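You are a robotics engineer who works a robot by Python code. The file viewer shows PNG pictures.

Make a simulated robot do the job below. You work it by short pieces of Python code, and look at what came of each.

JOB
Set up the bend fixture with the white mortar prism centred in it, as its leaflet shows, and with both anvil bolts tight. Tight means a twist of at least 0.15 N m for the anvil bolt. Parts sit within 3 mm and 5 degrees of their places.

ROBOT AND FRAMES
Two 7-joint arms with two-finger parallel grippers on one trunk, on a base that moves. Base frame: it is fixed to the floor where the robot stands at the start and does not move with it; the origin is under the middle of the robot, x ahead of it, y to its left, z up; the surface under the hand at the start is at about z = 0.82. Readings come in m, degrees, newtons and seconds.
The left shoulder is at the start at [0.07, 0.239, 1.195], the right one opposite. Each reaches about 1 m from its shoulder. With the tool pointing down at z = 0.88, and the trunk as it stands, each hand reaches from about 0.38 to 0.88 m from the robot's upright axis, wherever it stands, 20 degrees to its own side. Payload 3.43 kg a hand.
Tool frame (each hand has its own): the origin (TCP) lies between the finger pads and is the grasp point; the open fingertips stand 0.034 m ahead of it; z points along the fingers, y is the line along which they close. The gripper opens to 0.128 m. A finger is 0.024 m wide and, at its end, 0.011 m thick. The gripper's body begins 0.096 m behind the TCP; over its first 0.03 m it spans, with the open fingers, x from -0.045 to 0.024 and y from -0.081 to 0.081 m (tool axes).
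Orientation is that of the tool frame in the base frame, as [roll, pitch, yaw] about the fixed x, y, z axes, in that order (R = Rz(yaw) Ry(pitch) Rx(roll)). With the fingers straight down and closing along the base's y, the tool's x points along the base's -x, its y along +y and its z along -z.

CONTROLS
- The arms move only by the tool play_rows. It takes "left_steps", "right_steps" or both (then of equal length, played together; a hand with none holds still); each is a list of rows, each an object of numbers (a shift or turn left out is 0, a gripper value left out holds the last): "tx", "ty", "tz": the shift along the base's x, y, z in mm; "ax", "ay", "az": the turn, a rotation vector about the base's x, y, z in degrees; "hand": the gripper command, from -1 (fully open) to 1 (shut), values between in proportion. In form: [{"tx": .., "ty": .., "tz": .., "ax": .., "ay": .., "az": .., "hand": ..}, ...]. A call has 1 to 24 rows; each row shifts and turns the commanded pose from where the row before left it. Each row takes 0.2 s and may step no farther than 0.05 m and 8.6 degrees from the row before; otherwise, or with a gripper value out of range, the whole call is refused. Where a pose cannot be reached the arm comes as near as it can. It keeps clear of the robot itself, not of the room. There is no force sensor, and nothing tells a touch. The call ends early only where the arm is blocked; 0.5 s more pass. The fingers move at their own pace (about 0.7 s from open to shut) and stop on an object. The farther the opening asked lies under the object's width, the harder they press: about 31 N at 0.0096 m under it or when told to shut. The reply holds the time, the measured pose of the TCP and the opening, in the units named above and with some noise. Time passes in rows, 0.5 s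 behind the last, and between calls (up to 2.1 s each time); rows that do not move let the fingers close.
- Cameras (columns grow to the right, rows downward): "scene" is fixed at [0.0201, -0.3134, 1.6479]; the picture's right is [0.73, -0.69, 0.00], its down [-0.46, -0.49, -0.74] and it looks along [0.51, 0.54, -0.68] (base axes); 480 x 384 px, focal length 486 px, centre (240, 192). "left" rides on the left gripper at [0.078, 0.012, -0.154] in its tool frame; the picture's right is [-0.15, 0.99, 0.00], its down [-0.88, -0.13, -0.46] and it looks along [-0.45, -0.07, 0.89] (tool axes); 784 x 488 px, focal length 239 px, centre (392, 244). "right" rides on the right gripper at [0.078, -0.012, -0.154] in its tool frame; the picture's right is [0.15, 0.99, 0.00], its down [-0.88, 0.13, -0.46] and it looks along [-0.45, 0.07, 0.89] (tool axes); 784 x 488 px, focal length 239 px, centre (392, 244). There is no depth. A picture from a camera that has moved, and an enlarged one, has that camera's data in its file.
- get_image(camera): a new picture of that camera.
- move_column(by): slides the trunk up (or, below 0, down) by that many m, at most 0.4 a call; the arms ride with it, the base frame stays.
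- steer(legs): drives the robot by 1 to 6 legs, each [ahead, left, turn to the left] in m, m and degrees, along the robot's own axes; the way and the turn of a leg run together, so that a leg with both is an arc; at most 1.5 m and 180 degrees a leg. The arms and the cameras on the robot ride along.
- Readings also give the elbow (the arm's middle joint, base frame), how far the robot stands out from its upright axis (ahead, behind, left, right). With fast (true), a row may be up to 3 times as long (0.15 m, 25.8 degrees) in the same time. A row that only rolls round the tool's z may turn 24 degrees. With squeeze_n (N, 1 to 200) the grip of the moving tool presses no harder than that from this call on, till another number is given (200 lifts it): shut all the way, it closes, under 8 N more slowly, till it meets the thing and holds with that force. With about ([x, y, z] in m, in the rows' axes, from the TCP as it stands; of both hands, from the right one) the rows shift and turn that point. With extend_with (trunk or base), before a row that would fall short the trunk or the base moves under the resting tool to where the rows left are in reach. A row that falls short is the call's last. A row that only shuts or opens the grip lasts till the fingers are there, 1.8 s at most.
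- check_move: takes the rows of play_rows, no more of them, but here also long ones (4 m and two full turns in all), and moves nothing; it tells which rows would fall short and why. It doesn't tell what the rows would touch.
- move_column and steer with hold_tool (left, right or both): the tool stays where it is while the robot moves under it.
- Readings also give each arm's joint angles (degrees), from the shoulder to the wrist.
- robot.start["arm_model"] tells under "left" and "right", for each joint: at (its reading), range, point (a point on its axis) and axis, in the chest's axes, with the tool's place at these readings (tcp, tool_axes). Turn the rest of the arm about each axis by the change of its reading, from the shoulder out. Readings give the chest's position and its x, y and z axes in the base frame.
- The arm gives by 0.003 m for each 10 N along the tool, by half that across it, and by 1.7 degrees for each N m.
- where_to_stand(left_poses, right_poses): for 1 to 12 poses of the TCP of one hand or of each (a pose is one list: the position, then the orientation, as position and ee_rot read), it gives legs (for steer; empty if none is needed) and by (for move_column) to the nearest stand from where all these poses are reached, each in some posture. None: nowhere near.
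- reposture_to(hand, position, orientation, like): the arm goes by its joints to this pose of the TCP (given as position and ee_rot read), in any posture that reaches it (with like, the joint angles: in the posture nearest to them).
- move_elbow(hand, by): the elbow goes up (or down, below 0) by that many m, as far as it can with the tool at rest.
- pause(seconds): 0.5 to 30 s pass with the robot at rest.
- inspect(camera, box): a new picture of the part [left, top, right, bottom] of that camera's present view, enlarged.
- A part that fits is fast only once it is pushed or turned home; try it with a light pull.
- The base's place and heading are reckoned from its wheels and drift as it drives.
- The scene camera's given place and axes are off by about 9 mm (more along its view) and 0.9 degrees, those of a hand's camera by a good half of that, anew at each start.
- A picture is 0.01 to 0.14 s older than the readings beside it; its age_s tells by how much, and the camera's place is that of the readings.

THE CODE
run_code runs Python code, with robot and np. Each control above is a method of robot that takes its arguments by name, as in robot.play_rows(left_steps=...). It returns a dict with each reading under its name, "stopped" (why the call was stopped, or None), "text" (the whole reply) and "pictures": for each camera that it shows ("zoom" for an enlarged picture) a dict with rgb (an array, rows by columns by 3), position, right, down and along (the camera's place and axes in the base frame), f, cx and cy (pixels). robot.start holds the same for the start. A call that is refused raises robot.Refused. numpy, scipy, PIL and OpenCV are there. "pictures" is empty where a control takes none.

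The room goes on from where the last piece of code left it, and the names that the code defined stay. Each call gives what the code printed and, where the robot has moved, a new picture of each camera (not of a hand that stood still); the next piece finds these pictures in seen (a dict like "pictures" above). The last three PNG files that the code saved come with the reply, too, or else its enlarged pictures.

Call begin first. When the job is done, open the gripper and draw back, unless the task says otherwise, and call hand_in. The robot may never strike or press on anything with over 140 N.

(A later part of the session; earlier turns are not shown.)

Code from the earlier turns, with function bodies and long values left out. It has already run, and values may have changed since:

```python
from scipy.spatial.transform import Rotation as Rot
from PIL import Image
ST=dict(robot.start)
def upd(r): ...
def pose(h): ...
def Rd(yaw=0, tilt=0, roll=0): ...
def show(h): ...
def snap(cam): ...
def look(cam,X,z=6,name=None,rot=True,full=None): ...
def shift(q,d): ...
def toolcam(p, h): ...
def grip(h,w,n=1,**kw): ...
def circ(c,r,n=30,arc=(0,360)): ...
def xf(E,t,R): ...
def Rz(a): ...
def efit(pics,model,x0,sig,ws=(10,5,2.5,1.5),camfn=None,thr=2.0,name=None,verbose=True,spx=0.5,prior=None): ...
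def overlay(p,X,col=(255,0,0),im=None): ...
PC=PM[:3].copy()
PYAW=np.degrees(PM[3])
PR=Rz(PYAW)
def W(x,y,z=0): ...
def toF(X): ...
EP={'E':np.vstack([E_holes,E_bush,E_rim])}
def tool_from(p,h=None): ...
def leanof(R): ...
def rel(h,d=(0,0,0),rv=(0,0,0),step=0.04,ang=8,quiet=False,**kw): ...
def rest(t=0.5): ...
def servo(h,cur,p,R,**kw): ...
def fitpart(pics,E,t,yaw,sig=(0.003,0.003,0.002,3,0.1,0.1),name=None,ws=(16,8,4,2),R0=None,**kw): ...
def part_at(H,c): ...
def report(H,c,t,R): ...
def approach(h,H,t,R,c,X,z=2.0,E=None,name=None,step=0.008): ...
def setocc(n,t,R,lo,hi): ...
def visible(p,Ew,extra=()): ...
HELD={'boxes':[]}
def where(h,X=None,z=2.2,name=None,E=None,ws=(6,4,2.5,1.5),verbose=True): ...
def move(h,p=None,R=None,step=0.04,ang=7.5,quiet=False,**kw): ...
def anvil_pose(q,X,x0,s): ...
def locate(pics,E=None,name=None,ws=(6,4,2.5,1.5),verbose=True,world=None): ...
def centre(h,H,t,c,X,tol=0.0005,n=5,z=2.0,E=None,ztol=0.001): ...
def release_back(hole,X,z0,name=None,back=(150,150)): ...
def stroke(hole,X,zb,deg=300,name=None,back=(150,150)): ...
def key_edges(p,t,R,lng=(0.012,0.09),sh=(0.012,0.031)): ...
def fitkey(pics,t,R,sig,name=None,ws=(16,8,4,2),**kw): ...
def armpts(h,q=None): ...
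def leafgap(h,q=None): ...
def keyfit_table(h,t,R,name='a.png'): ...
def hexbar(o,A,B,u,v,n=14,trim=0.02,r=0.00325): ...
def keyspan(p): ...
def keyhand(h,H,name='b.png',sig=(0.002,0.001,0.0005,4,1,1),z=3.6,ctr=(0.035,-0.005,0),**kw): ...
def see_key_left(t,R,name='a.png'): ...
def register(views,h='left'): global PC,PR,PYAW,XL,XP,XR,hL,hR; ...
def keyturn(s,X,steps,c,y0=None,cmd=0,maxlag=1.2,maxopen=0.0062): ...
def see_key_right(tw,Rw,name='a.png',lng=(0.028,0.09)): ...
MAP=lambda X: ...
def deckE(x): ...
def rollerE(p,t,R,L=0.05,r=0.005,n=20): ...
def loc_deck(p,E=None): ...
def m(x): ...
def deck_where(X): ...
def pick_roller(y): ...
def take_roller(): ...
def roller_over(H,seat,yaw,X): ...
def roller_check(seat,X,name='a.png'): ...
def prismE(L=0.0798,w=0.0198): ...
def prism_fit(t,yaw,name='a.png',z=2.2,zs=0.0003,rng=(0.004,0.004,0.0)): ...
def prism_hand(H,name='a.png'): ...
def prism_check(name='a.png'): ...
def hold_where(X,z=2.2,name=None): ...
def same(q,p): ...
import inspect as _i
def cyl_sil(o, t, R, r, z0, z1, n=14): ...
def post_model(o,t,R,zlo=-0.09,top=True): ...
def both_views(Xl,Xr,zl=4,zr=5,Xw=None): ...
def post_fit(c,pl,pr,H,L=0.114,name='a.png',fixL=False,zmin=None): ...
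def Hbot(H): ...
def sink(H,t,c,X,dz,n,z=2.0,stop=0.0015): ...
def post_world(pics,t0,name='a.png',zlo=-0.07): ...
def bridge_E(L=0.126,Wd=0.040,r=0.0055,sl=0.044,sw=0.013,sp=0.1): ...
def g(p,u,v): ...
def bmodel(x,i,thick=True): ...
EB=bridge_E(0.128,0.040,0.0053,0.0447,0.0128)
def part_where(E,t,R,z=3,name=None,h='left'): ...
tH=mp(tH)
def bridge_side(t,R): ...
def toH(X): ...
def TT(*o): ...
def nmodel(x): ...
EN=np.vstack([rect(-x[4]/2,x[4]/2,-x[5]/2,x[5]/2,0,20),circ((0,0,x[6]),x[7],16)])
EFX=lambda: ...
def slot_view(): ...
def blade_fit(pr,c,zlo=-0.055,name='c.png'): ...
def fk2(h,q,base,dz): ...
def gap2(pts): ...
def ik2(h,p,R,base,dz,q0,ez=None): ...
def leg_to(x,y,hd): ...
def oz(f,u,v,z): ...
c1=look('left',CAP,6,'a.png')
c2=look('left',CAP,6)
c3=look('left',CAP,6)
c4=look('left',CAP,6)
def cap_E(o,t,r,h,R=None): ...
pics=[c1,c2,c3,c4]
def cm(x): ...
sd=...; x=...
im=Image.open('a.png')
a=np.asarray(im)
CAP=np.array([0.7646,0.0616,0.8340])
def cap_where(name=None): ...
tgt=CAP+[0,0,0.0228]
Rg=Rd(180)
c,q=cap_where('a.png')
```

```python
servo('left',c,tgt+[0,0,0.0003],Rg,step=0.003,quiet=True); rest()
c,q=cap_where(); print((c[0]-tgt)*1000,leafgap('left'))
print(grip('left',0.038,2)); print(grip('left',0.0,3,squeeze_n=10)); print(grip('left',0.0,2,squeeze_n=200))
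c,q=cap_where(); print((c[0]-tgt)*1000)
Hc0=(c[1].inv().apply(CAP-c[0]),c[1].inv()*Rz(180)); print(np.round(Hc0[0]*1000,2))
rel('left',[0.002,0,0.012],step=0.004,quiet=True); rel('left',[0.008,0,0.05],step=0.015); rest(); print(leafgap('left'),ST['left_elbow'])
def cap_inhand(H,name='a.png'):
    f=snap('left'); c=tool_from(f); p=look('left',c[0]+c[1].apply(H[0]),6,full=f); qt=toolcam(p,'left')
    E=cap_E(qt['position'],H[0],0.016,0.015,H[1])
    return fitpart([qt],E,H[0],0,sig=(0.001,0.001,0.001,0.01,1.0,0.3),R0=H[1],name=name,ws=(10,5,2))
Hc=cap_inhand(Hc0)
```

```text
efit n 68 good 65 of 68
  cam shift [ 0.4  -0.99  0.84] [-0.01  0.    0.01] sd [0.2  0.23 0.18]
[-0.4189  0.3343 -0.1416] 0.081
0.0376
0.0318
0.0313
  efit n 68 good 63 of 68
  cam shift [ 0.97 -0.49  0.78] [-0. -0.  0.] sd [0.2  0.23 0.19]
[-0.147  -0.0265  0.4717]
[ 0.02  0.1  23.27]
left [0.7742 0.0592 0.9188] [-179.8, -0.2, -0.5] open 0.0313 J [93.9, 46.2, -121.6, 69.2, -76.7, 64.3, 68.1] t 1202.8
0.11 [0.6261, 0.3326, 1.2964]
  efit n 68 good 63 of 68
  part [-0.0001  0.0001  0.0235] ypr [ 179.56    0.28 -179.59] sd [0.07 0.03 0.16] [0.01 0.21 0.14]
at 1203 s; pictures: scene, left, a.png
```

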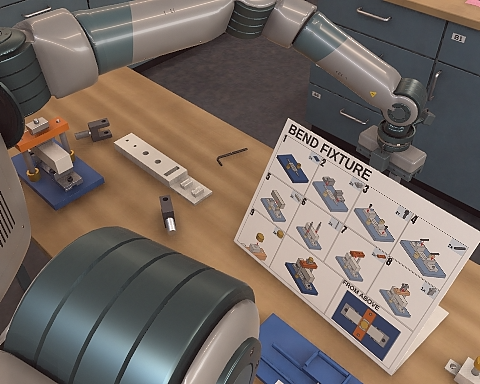

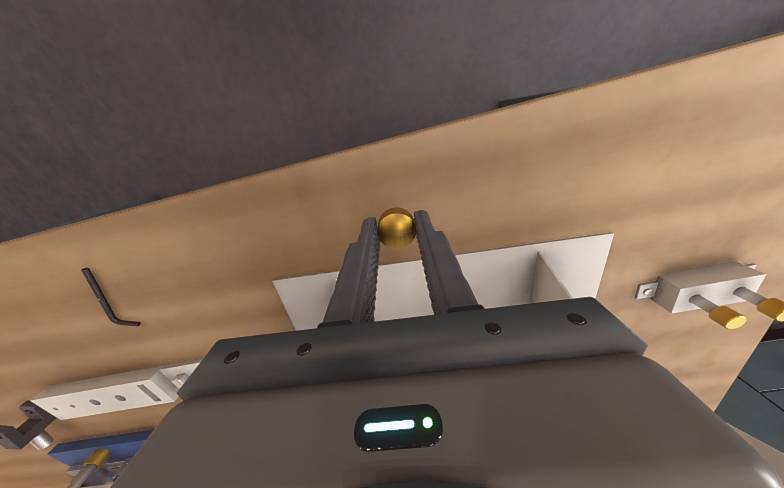

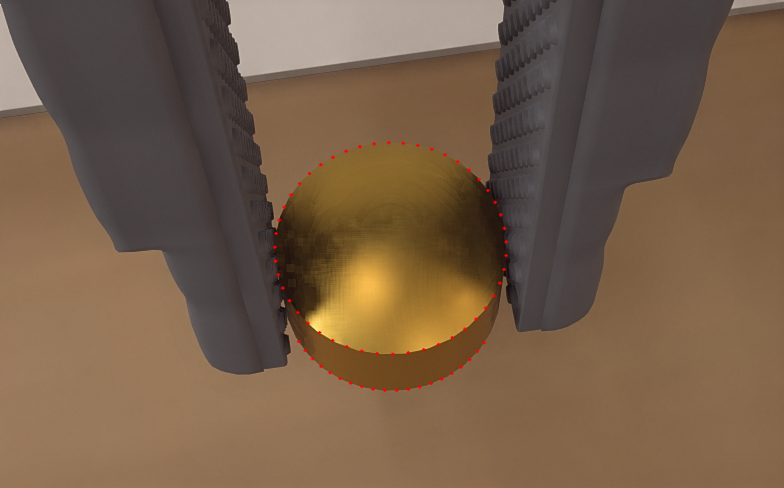

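```python
move('left',[0.78,0.06,1.05],Rd(180),step=0.025); print(leafgap('left'))
move('left',[0.78,0.06,1.24],Rd(180),step=0.03); print(leafgap('left'))
move('left',[0.60,0.03,1.26],Rd(70),step=0.03,quiet=True)
move('left',[0.46,-0.02,1.26],Rd(-45),step=0.03); print(leafgap('left'),ST['left_elbow'])
r=robot.move_elbow(hand='right',by=-0.10); upd(r); rest(); print(ST['right_elbow']); show('right')
Hc2=cap_inhand(Hc)
```

```text
left [0.7793 0.0593 1.0496] [179.8, 0.1, 0.0] open 0.0313 J [105.0, 48.5, -119.4, 71.8, -74.5, 75.9, 68.1] t 1205.1
0.115
left [0.7802 0.0592 1.2375] [-179.9, -0.2, 0.0] open 0.0313 J [119.5, 45.1, -116.7, 64.3, -69.9, 94.4, 64.4] t 1207.0
0.194
left [ 0.4604 -0.0201  1.2604] [179.9, -0.1, 134.9] open 0.0313 J [112.9, 37.2, -89.0, 105.8, -68.3, 99.0, -105.3] t 1215.1
0.269 [0.5944, 0.2854, 1.4344]
[-0.225, -0.3378, 1.3869]
right [ 0.0761 -0.2203  1.2521] [179.7, 0.3, 140.0] open 0.1281 J [107.9, 52.2, -77.0, 124.7, -65.1, 104.8, -112.1] t 1217.2
  efit n 68 good 61 of 68
  part [-0.0001  0.0001  0.0235] ypr [ 179.56    0.25 -179.54] sd [0.07 0.03 0.17] [0.01 0.22 0.14]
at 1217 s; pictures: scene, left, a.png
```

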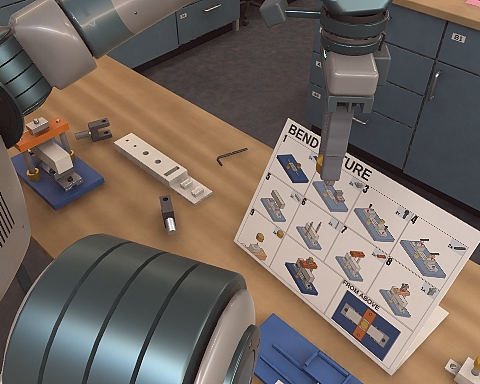

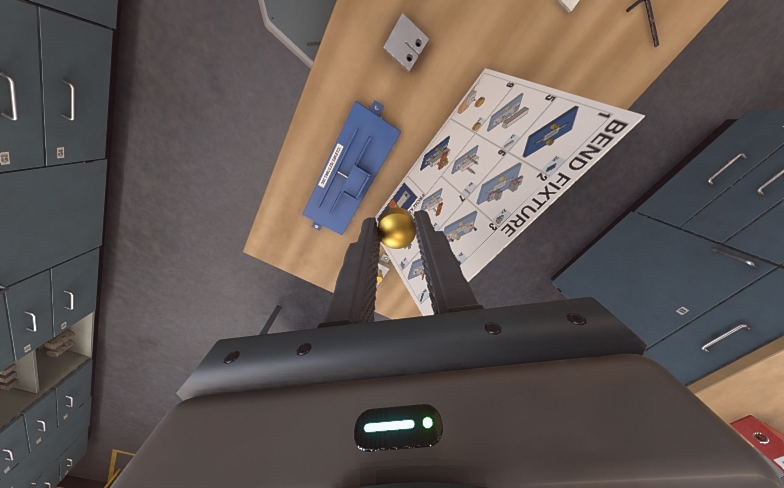

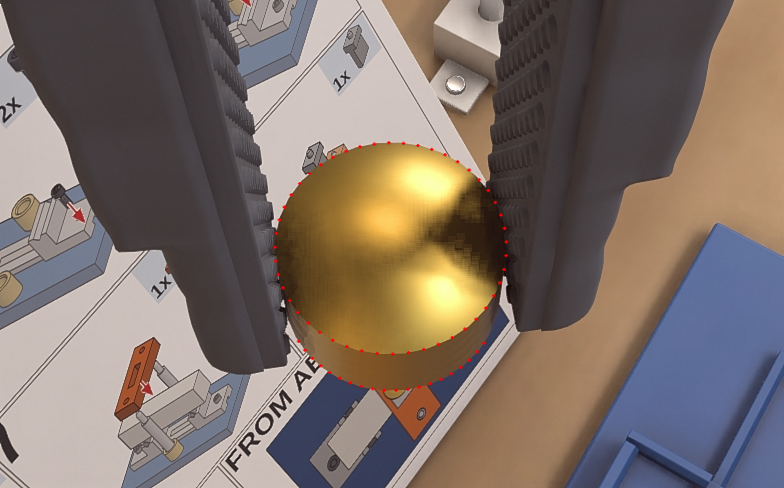

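```python
r=robot.steer(legs=[[0,0,49.5]]); upd(r); print(r['stopped'],ST['robot x, y, heading'])
r=robot.steer(legs=[leg_to(-0.115,0.54,0.3)]); upd(r); print(r['stopped'],ST['robot x, y, heading'],ST['right_elbow'],ST['left_elbow'],pose('left')[0],pose('right')[0])
r=robot.move_column(by=-0.10); upd(r); rest(); print(ST['right_elbow'],ST['left_elbow'],pose('left')[0],pose('right')[0])
f=snap('left'); p=look('left',W(0,0,10),2.2,full=f)
Image.fromarray(overlay(p,visible(p,xf(EP['E'],PC,PR))[:,:3])).save('a.png')
```

```text
None [-0.0272, 0.2821, -0.8]
None [-0.1116, 0.5331, 0.2] [0.2291, -0.0205, 1.387] [0.2814, 1.0127, 1.4327] [0.431  0.7109 1.261 ] [0.3347 0.2898 1.2524]
[0.2331, -0.0213, 1.289] [0.2848, 1.0127, 1.334] [0.431  0.7097 1.1614] [0.3357 0.2879 1.1525]
at 1225 s; pictures: scene, right, left, a.png
```

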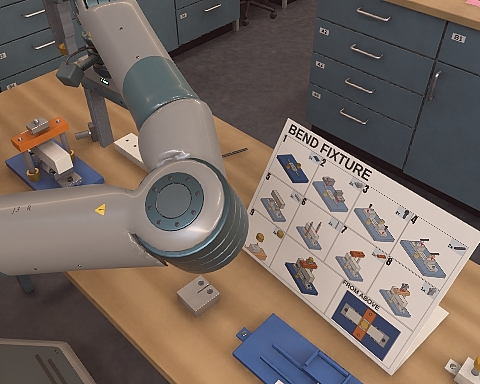

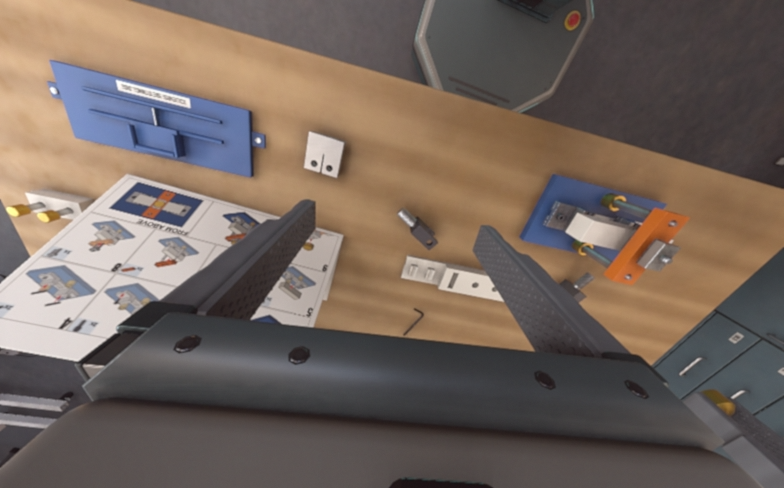

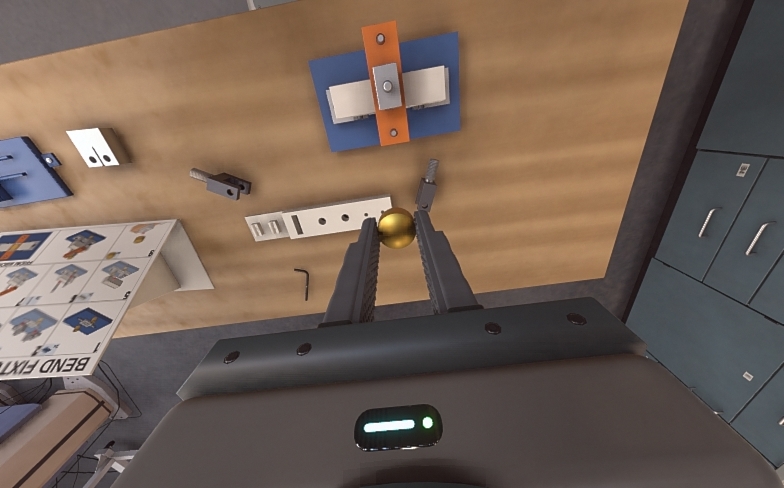

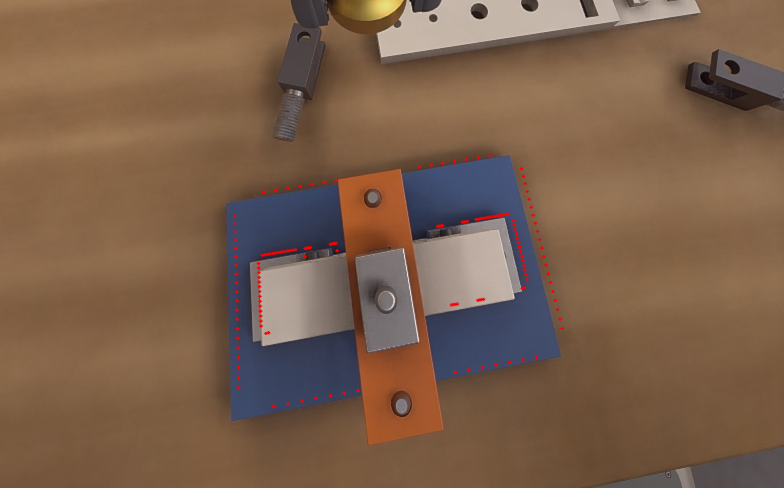

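```python
HELD['boxes']=[(Hc[0],Hc[1],(-0.017,-0.017,-0.016),(0.017,0.017,0.006))]
mp=register([([0.385,0.71,1.08],Rd(PYAW)),([0.37,0.68,1.08],Rd(PYAW+15)),([0.38,0.73,1.09],Rd(PYAW-10))])
tH=mp(tH); RH=Rz(PYAW)
c,q=where('left',W(0,0,20),1.9,name='a.png')
move('right',[0.345,0.40,1.10],Rd(50,20),quiet=True)
move('right',[0.335,0.45,1.07],Rd(72,40)); rest()
```

```text
efit n 157 good 157 of 157
  part [0.3146 0.7105 0.8411] ypr [4.96 0.01 0.02] sd [0.05 0.07 0.19] [0.04 0.09 0.08]
  efit n 137 good 135 of 137
  part [0.3139 0.7107 0.8396] ypr [ 4.87 -0.02  0.  ] sd [0.05 0.08 0.23] [0.04 0.09 0.09]
  efit n 140 good 139 of 140
  part [0.3135 0.7102 0.8399] ypr [4.97 0.02 0.02] sd [0.05 0.08 0.24] [0.04 0.09 0.09]
plate [0.3142 0.71   0.8398 4.9329] spread [0.0005 0.0002 0.0003 0.0482] was [0.3162 0.7051 0.8396] 4.454824352653186
  efit n 145 good 145 of 145
  cam shift [ 0.47 -0.19 -0.24] [-0.02 -0.03 -0.03] sd [0.41 0.45 0.27]
right [0.3348 0.4495 1.0701] [-179.9, 40.0, -108.1] open 0.1281 J [82.3, 51.7, -67.6, 140.7, -92.9, 65.9, -161.0] t 1233.3
at 1234 s; pictures: scene, right, left, a.png
```

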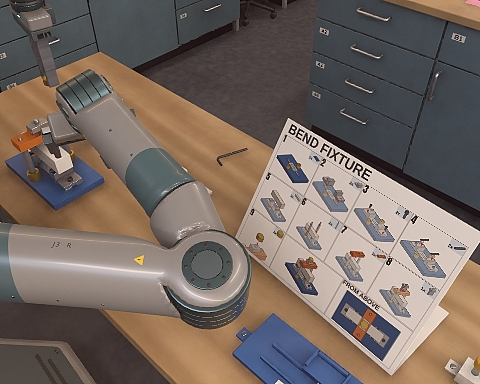

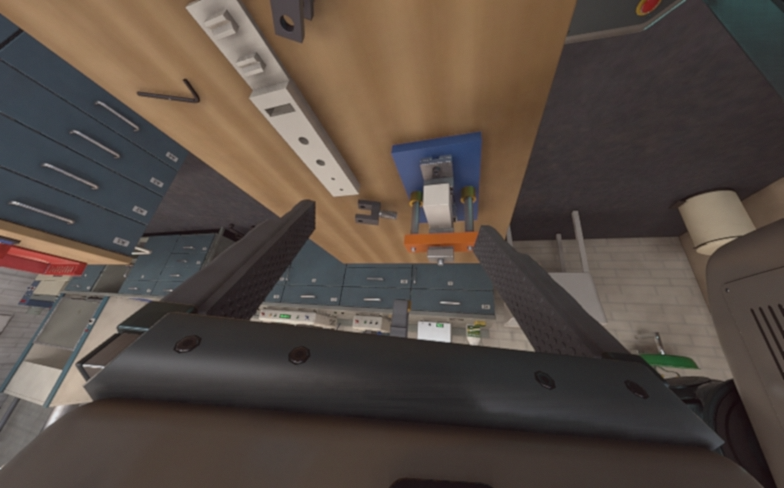

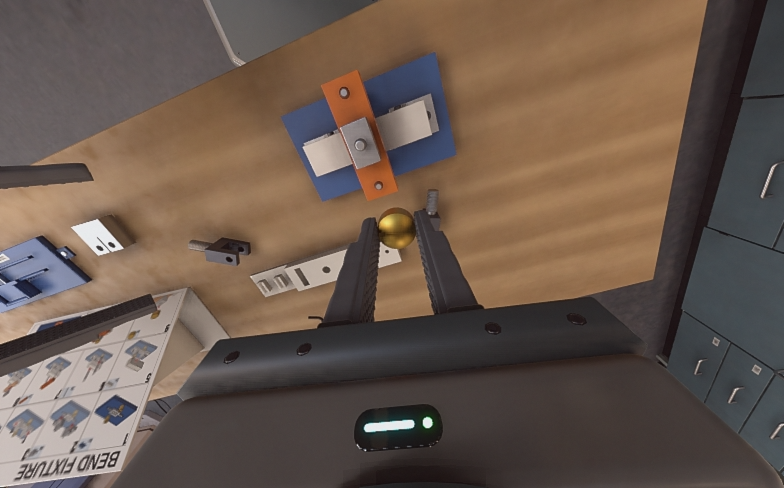

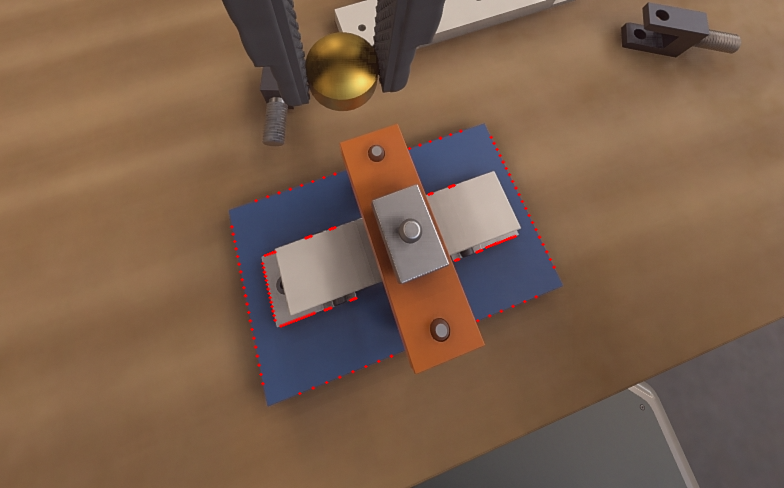

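```python
print(ST['right_elbow'])
if ST['right_elbow'][2]<1.18:
    r=robot.move_elbow(hand='right',by=0.07); upd(r); print(ST['right_elbow'])
tS=W(-0.1,-0.25,120); Xw=W(0,0,20)
move('left',[0.355,0.712,1.07],Rd(PYAW)); rest()
EF=np.vstack([EP['E'],xf(EB,np.array([-0.0001,-0.00025,0.1198]),Rz(0))])
c,q=where('left',Xw,1.9); pl=same(q,look('left',W(0,0,143),6))
tNs,RNs=fitpart([pl],EN,tS+[0,0,0.0223],PYAW,sig=(0.001,0.001,0.0003,1,0.3,0.3),name='a.png',ws=(6,3,1.5)); pin=tNs+RNs.apply([0,0,0.0105]); print(toF(tNs),toF(pin))
cr,qr=where('right',W(0,0,30),4,verbose=False); pr=same(qr,look('right',W(0,0,135),6))
E=np.vstack([bridge_side(tS,PR)])
x=locate([pr],world=E,verbose=True); pr=shift(pr,x)
Image.fromarray(overlay(pr,np.vstack([E,xf(EN,tNs,RNs)])[:,:3])).save('c.png')
```

```text
[0.2502, -0.0211, 1.1664]
[0.237, -0.029, 1.2422]
left [0.3546 0.712  1.0696] [179.9, 0.0, -175.0] open 0.0312 J [107.2, 42.4, -91.1, 125.5, -73.9, 91.2, -92.2] t 1236.0
  efit n 145 good 140 of 145
  cam shift [1.38 0.83 0.34] [ 0.03 -0.04  0.09] sd [0.4  0.43 0.23]
  efit n 94 good 55 of 96
  part [0.3136 0.7099 0.9831] ypr [ 5.68 -0.57  0.17] sd [0.05 0.02 0.22] [0.11 0.21 0.18]
[ -0.5604  -0.0224 143.2188] [ -0.6652  -0.0547 153.7183]
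  efit n 92 good 64 of 116
  cam shift [ 0.28 -2.14  0.47] [ 0.03 -0.03 -0.01] sd [0.46 0.36 0.43]
at 1237 s; pictures: scene, left, a.png, c.png
```

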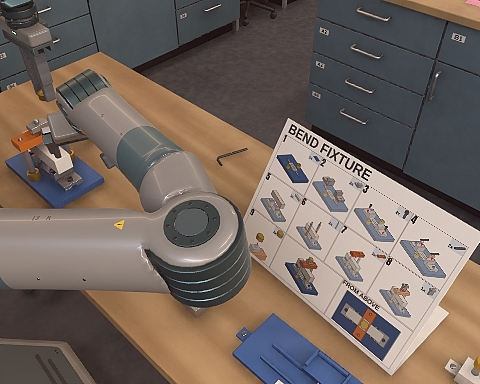

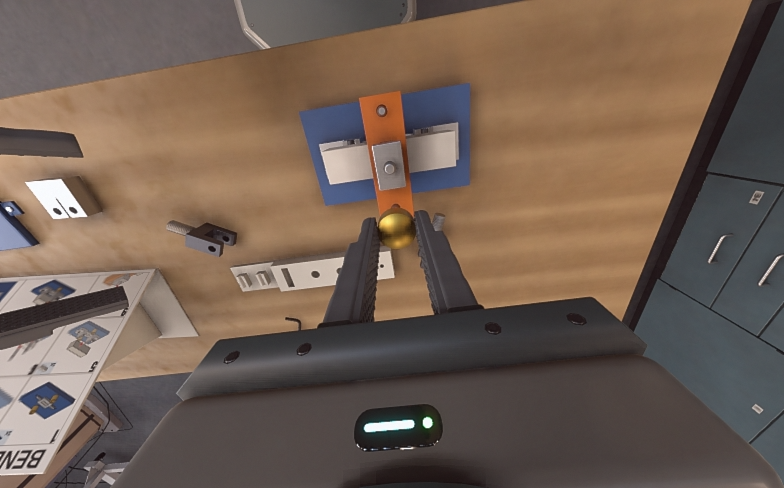

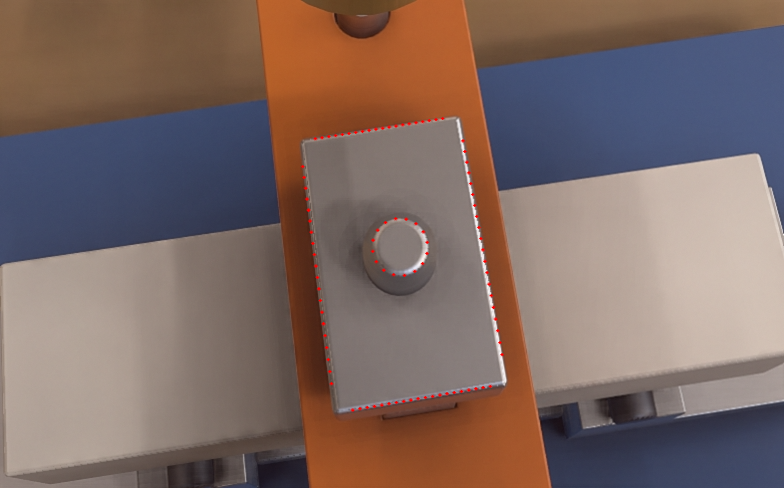

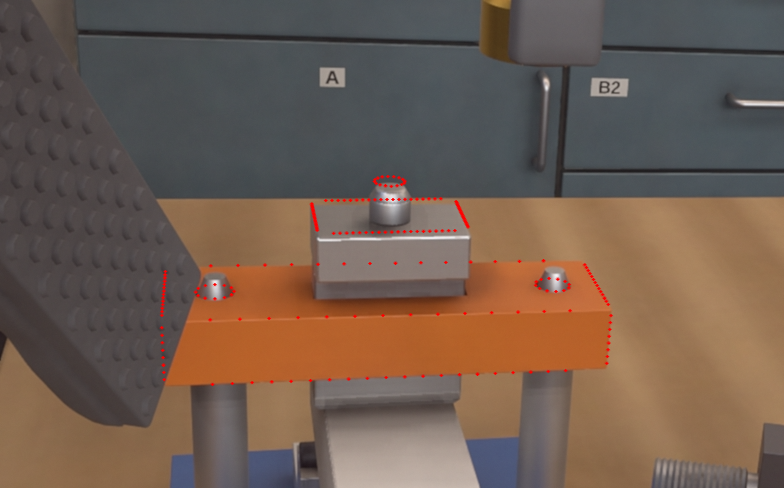

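```python
Hc=(np.array([-0.0001,0.0001,0.0235]),Rd(0).inv()*Rot.from_rotvec([0,0,0],degrees=True))
seatC=W(-0.45,0.0,157.2)
c,q=approach('left',Hc,seatC+[0,0,0.03],PR,c,Xw,z=1.9,step=0.012); report(Hc,c,seatC,PR)
c,q=approach('left',Hc,seatC+[0,0,0.015],PR,c,Xw,z=1.9,step=0.006,name='b.png'); report(Hc,c,seatC,PR)
def cap_side(c,name='c.png'):
    pr=same(qr,look('right',W(0,0,145),6)); x=locate([pr],world=bridge_side(tS,PR),verbose=False); pr=shift(pr,x)
    t,R=part_at(Hc,c); E1,a=cyl_sil(pr['position'],t,R,0.016,-0.014,-0.001,14)
    x,sd=efit([pr],lambda x:xf(E1,t+PR.apply([x[0],0,0]),R),[0],[0.001],ws=(6,3,1.5),verbose=False)
    E2,a=cyl_sil(pr['position'],seatC,PR,0.006,-0.0145,-0.010,10)
    x2,sd=efit([pr],lambda x:xf(E2,seatC+PR.apply([x[0],0,0]),PR),[0],[0.001],ws=(4,2,1.5),verbose=False)
    print('  side view: cap dx',round(x[0]*1000,2),'pin dx',round(x2[0]*1000,2))
    Image.fromarray(overlay(pr,np.vstack([xf(np.vstack([E1,circ((0,0,-0.015),0.016,40,(a-90,a+90))]),t+PR.apply([x[0],0,0]),R),xf(E2,seatC+PR.apply([x2[0],0,0]),PR)])[:,:3])).save(name); return x[0],x2[0]
cap_side(c); pl=look('left',W(0,0,155),4,'a.png')
```

```text
efit n 173 good 141 of 173
  cam shift [-0.05 -0.29  0.67] [-0.03  0.02  0.06] sd [0.37 0.42 0.24]
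  asked [-40.9    0.26 -20.27] got [-41.4    0.29 -21.23]
  off (fixture mm) [-0.51  0.07 29.04] rot [ 0.07  0.01 -0.15]
  efit n 167 good 145 of 167
  cam shift [ 0.95 -0.18 -0.17] [-0.01  0.01  0.02] sd [0.36 0.4  0.23]
  asked [  0.51  -0.04 -14.04] got [  0.31   0.89 -13.46]
  off (fixture mm) [-0.18  0.92 15.58] rot [-0.01 -0.03 -0.15]
  side view: cap dx 0.1 pin dx 0.07
at 1240 s; pictures: scene, left, b.png, c.png, a.png
```

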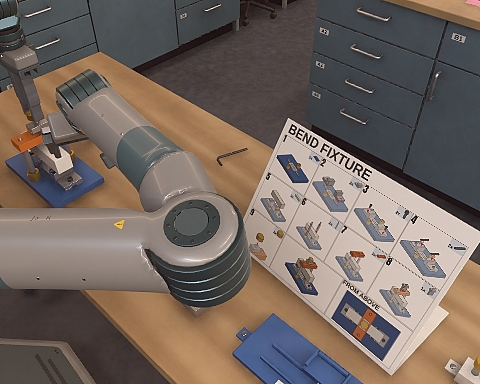

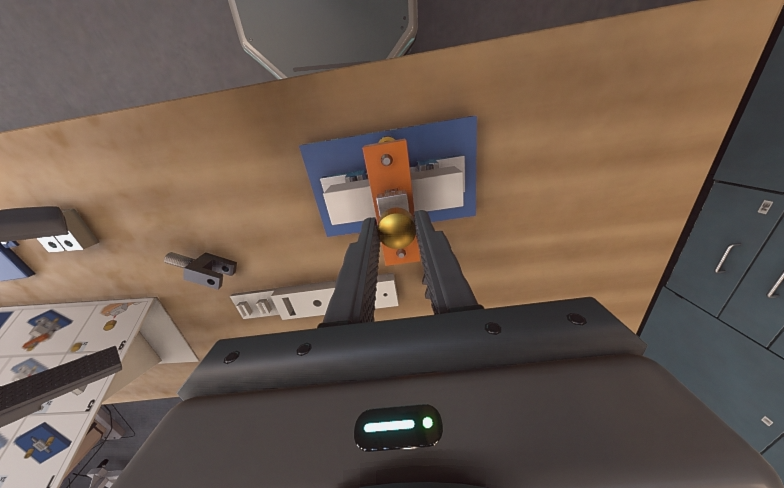

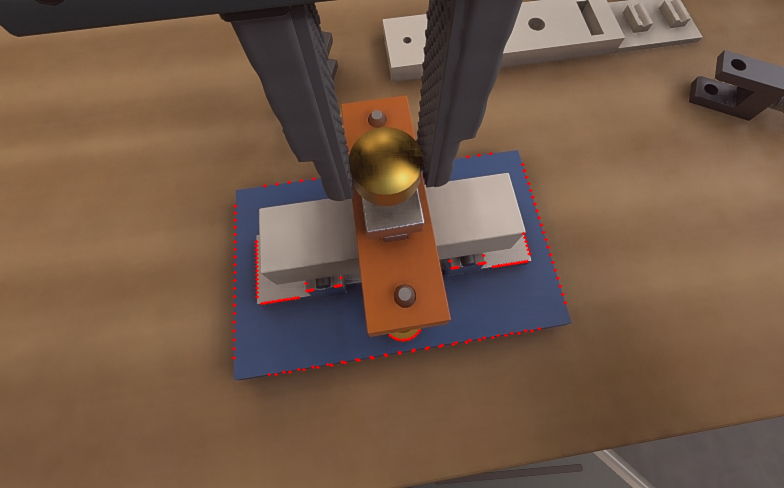

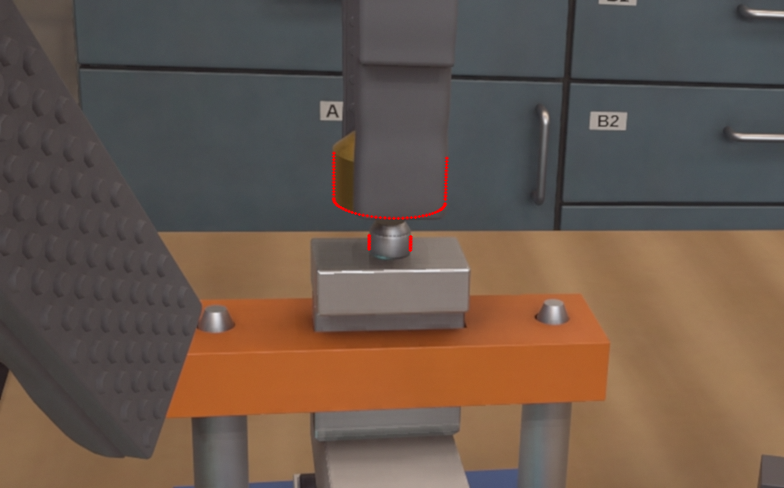

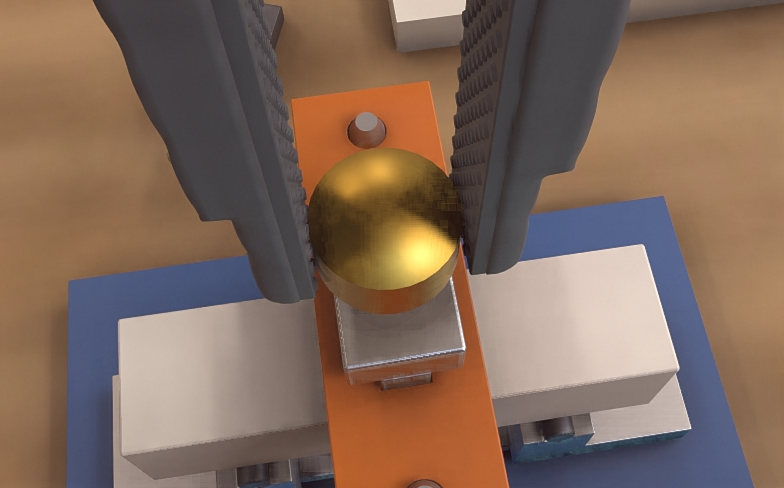

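```python
c=centre('left',Hc,seatC+[0,0,0.012],c,Xw,tol=0.0005,z=1.9,ztol=0.0012); report(Hc,c,seatC,PR)
c=sink(Hc,seatC,c,Xw,0.0025,4,z=1.9,stop=0.0018); report(Hc,c,seatC,PR)
cap_side(c); _=cap_inhand(Hc)
```

```text
now [-0.41 -0.36  0.62]
  now [ 0.17  0.31 -0.46]
  off (fixture mm) [ 0.17  0.31 11.54] rot [ 0.02 -0.02 -0.18]
  at [-0.12  0.13  8.36] went 3.19 lean [ 0.02 -0.03]
  at [-0.16 -0.17  6.17] went 2.18 lean [-0.06 -0.06]
  at [ 0.41 -0.29  3.23] went 2.94 lean [0.01 0.02]
  at [ 0.83 -0.68  1.26] went 1.97 lean [ 0.04 -0.08]
  off (fixture mm) [ 0.83 -0.68  1.26] rot [ 0.08  0.04 -0.15]
  side view: cap dx -0.21 pin dx 0.0
  efit n 67 good 61 of 68
  part [-0.0001  0.0001  0.0234] ypr [-180.      0.15 -179.66] sd [0.07 0.03 0.17] [0.01 0.23 0.14]
at 1247 s; pictures: scene, left, c.png, a.png
```

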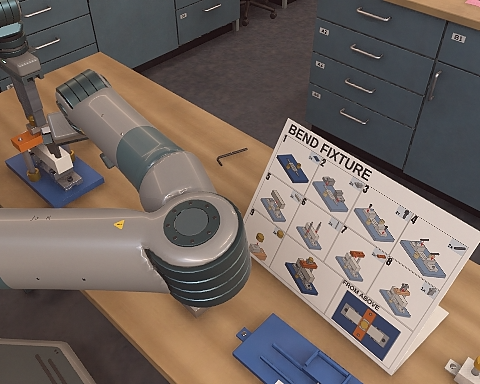

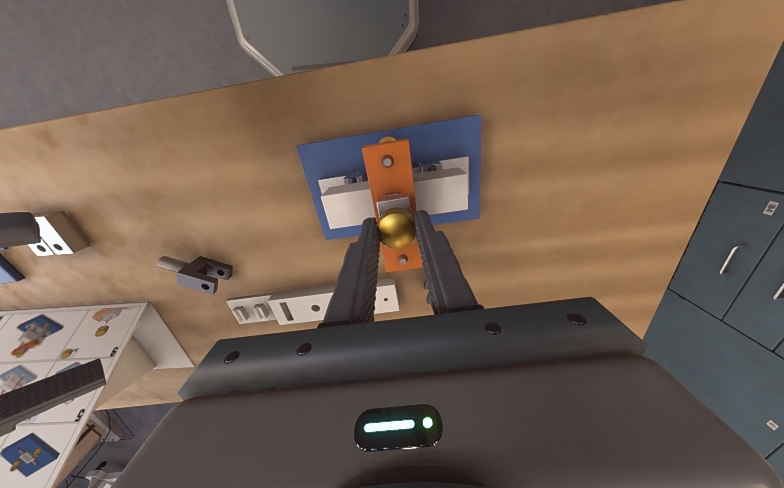

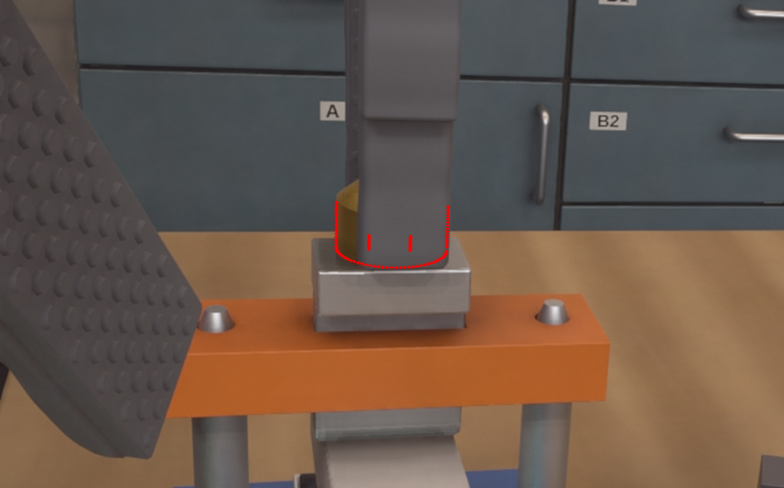

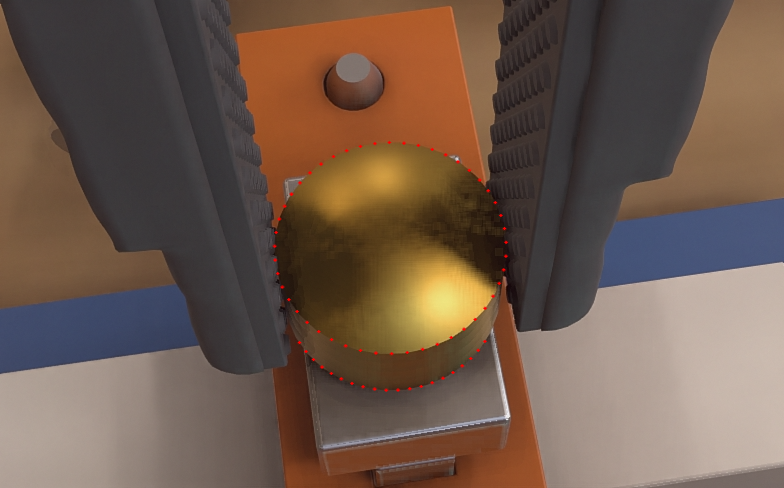

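```python
c=sink(Hc,seatC,c,Xw,0.0015,3,z=1.9,stop=0.0011); report(Hc,c,seatC,PR)
pr=look('right',W(0,0,145),6,'c.png')
```

```text
at [-0.08  0.08 -0.68] went 1.94 lean [-0.03  0.03]
  at [ 0.01  0.23 -0.57] went -0.11 lean [0.08 0.11]
  short
  off (fixture mm) [ 0.01  0.23 -0.57] rot [-0.11  0.08 -0.14]
at 1249 s; pictures: scene, c.png
```

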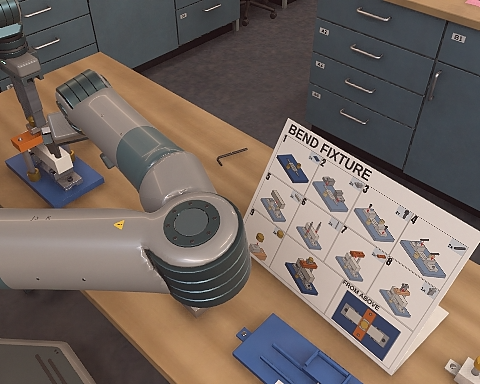

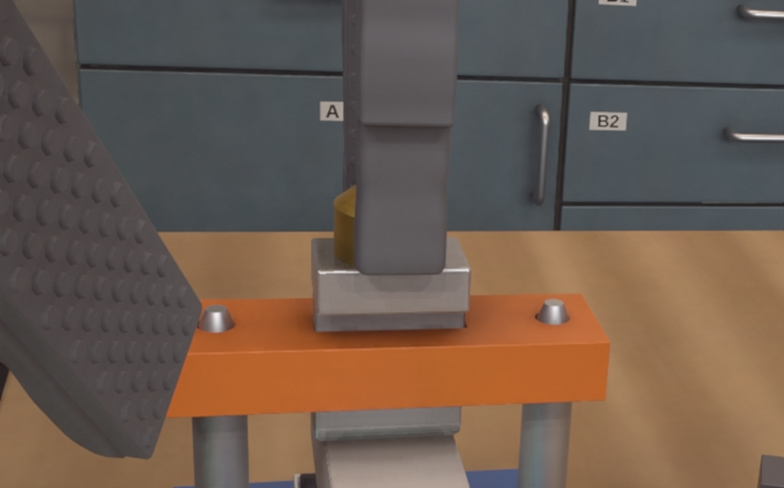

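```python
rel('left',[0,0,0.0008],quiet=True); rest()
print(grip('left',0.038,2)); print(grip('left',0.056,2))
rel('left',[0,0,0.024],step=0.008,quiet=True); rel('left',[0,0,0.03],step=0.02); rest()
HELD['boxes']=[]
c,q=where('left',Xw,1.9); pl=same(q,look('left',W(0,0,150),5))
tC,RC=fitpart([pl],cap_E(pl['position'],seatC,0.016,0.015),seatC,0,sig=(0.001,0.001,0.001,0.01,1,1),name='a.png',ws=(8,4,2)); print(toF(tC))
pr=look('right',W(0,0,135),6,'c.png'); pr=look('right',W(0,0,80),3,'b.png')
```

```text
0.0384
0.0562
left [0.3136 0.7105 1.0723] [-179.9, -0.1, -174.7] open 0.0562 J [108.8, 43.2, -90.2, 131.9, -71.4, 90.3, -86.5] t 1253.2
  efit n 173 good 150 of 173
  cam shift [1.82 0.17 0.58] [ 0.   -0.06  0.03] sd [0.39 0.44 0.25]
  efit n 68 good 63 of 68
  part [0.3139 0.7098 0.9962] ypr [0.   0.09 0.29] sd [0.1  0.04 0.3 ] [0.01 0.31 0.22]
[ -0.3249  -0.0997 156.3361]
at 1254 s; pictures: scene, left, a.png, c.png, b.png
```

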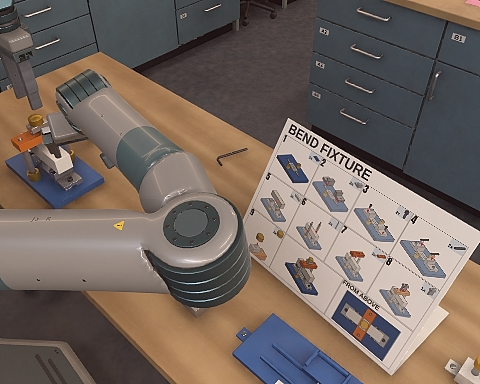

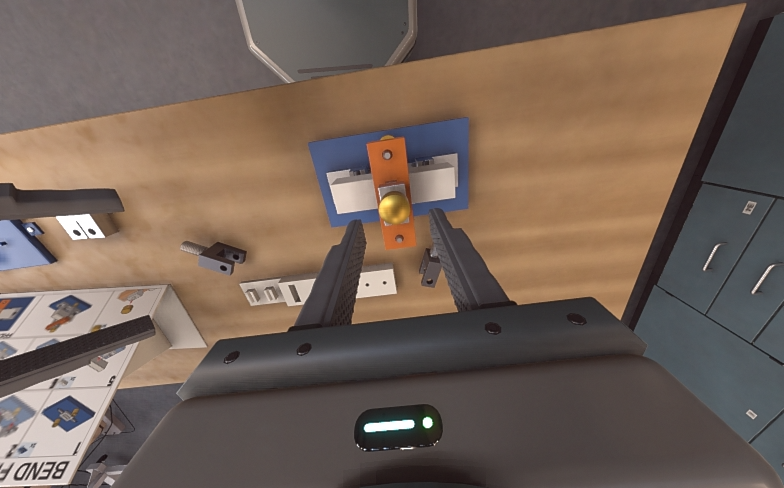

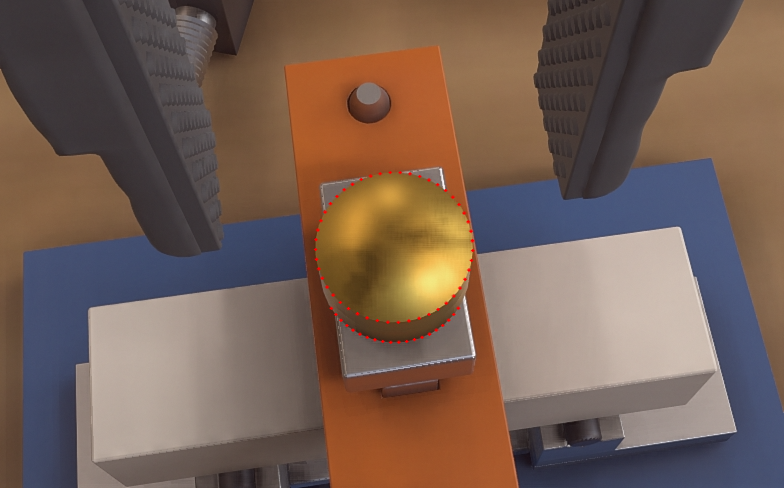

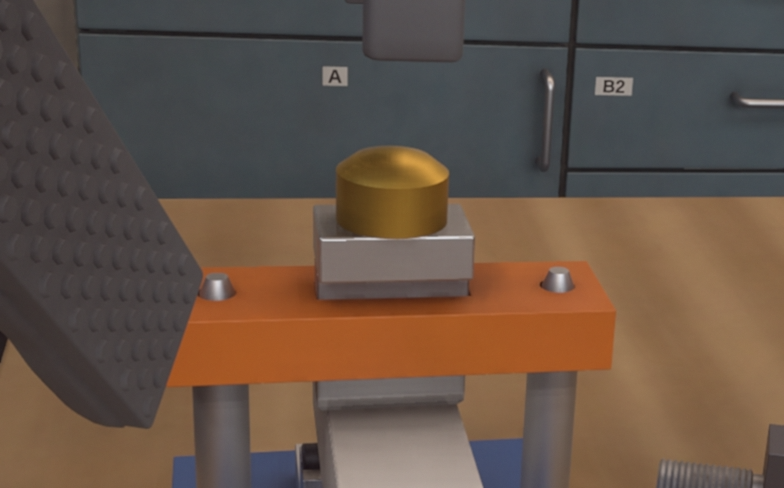

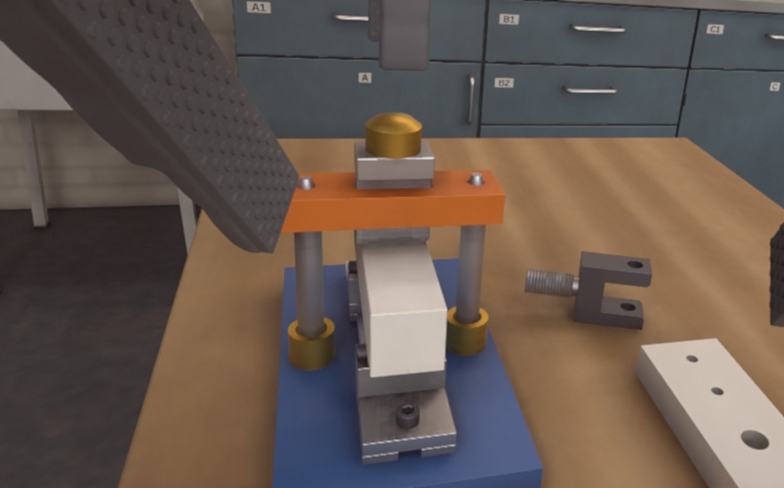

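```python
seatP=W(0,0,41.1); RP=Rz(PYAW+90)
setocc('cap',seatC,PR,(-0.016,-0.016,-0.015),(0.016,0.016,0.006))
grip('left',0.128,3)
prism_check('a.png')
move('left',[0.39,0.71,1.09],Rd(PYAW)); rest(); prism_check('b.png')
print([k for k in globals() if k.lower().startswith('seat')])
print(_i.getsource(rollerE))
```

```text
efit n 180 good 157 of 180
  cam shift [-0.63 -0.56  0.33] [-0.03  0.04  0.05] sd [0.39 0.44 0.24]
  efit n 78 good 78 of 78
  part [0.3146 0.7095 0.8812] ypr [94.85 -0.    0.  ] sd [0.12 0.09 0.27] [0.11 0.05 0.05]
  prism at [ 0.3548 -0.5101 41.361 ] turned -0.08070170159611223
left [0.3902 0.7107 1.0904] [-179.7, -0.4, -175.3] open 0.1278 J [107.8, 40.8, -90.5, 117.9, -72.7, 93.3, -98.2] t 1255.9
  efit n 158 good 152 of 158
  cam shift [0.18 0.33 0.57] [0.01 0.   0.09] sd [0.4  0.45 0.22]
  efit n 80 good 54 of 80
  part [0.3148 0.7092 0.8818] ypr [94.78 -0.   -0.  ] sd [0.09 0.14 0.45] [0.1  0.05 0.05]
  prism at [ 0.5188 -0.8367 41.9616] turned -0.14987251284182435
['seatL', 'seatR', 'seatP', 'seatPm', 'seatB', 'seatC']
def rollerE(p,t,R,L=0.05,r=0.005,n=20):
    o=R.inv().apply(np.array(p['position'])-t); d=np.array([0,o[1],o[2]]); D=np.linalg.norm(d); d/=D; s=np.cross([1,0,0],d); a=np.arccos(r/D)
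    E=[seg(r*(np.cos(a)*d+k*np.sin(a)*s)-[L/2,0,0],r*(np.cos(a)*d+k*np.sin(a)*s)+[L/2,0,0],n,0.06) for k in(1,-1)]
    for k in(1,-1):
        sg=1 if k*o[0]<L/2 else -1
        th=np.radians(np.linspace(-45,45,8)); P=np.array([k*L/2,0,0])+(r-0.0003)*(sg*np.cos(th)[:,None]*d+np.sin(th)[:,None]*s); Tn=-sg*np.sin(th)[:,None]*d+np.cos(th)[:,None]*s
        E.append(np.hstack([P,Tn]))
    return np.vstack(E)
at 1256 s; pictures: scene, left, a.png, b.png
```

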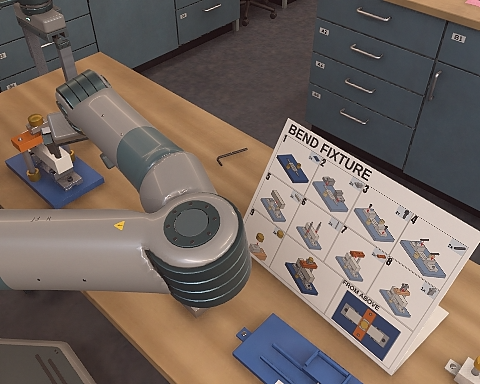

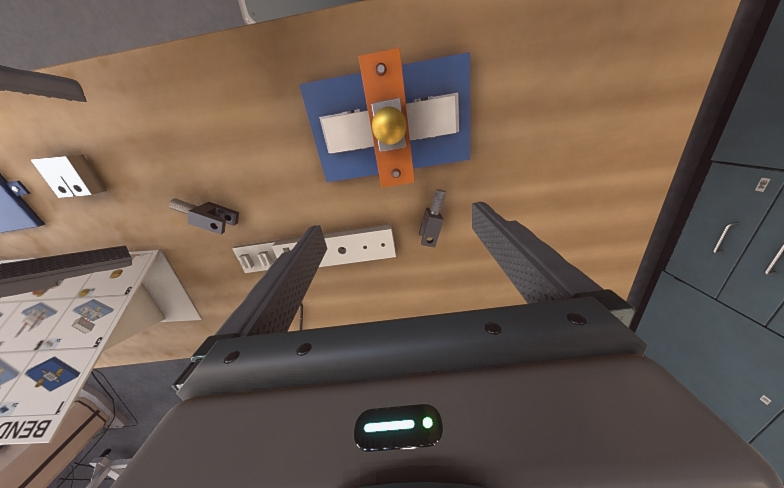

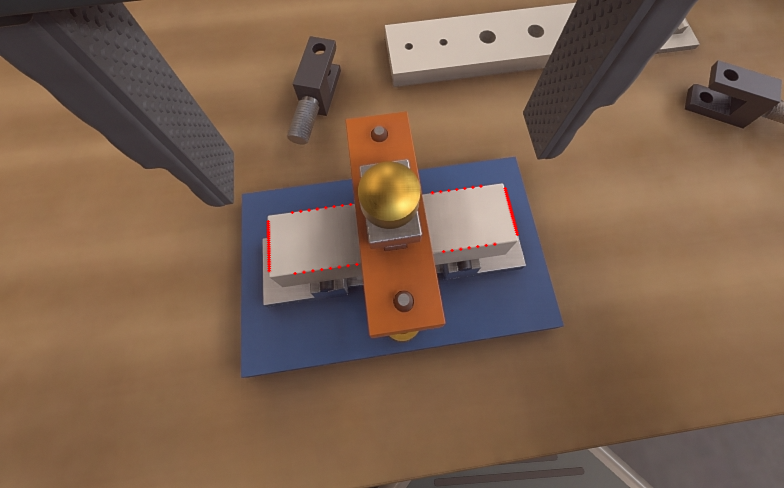

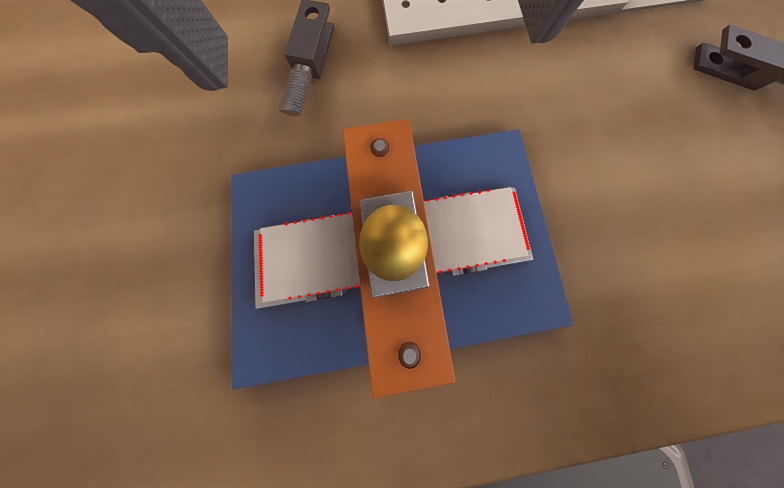

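```python
def roller_end(side,name):
    c,q=where('left',Xw,1.9,verbose=False); p=same(q,look('left',W(side*22,0,36),4))
    out=[]; X=[]
    for y in(50,-50):
        seat=W(0,y,36.2); E=circ((0,0,0),0.0047,24)
        Rr=PR*Rot.from_euler('y',90,degrees=True)
        x,sd=efit([p],lambda x:xf(E,seat+PR.apply([side*0.025+x[0],x[1],0]),Rr),[0,0],[0.002,0.0005],ws=(8,4,2),verbose=False)
        out.append(np.round(x*1000,2)); X.append(xf(E,seat+PR.apply([side*0.025+x[0],x[1],0]),Rr)[:,:3])
    print('side',side,out); Image.fromarray(overlay(p,np.vstack(X))).save(name)
move('left',[0.30,0.71,1.09],Rd(PYAW,18)); rest(); roller_end(-1,'a.png')
move('left',[0.38,0.71,1.09],Rd(PYAW),quiet=True)
move('left',[0.38,0.715,1.09],Rd(PYAW+175,5)); rest(); roller_end(1,'b.png')
prism_check('c.png')
```

```text
>> ['left hand out of reach, approached as far as the arm can: row 4 (row 4: joint 4 at its end (1 is at the shoulder); short by 0.004 m and 1.0 degrees)']
left [0.3035 0.7068 1.0904] [-180.0, 17.5, -175.1] open 0.1278 J [114.1, 41.6, -90.0, 144.3, -83.4, 89.9, -73.2] t 1257.9
side -1 [array([ 0.46, -0.41]), array([-0.06,  0.29])]
left [0.3801 0.7156 1.0904] [179.9, 5.2, -0.1] open 0.1278 J [123.2, 38.5, -111.8, 116.1, -62.1, 81.0, 69.2] t 1264.9
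side 1 [array([-0.14, -0.28]), array([-0.64,  0.28])]
  efit n 197 good 178 of 197
  cam shift [ 0.18 -1.19  0.68] [-0.01 -0.03  0.08] sd [0.39 0.43 0.31]
  efit n 78 good 73 of 78
  part [0.3145 0.71   0.881 ] ypr [94.83  0.    0.  ] sd [0.19 0.09 0.27] [0.14 0.05 0.05]
  prism at [ 0.2991 -0.0246 41.1939] turned -0.09956265396795061
at 1265 s; pictures: scene, left, a.png, b.png, c.png
```

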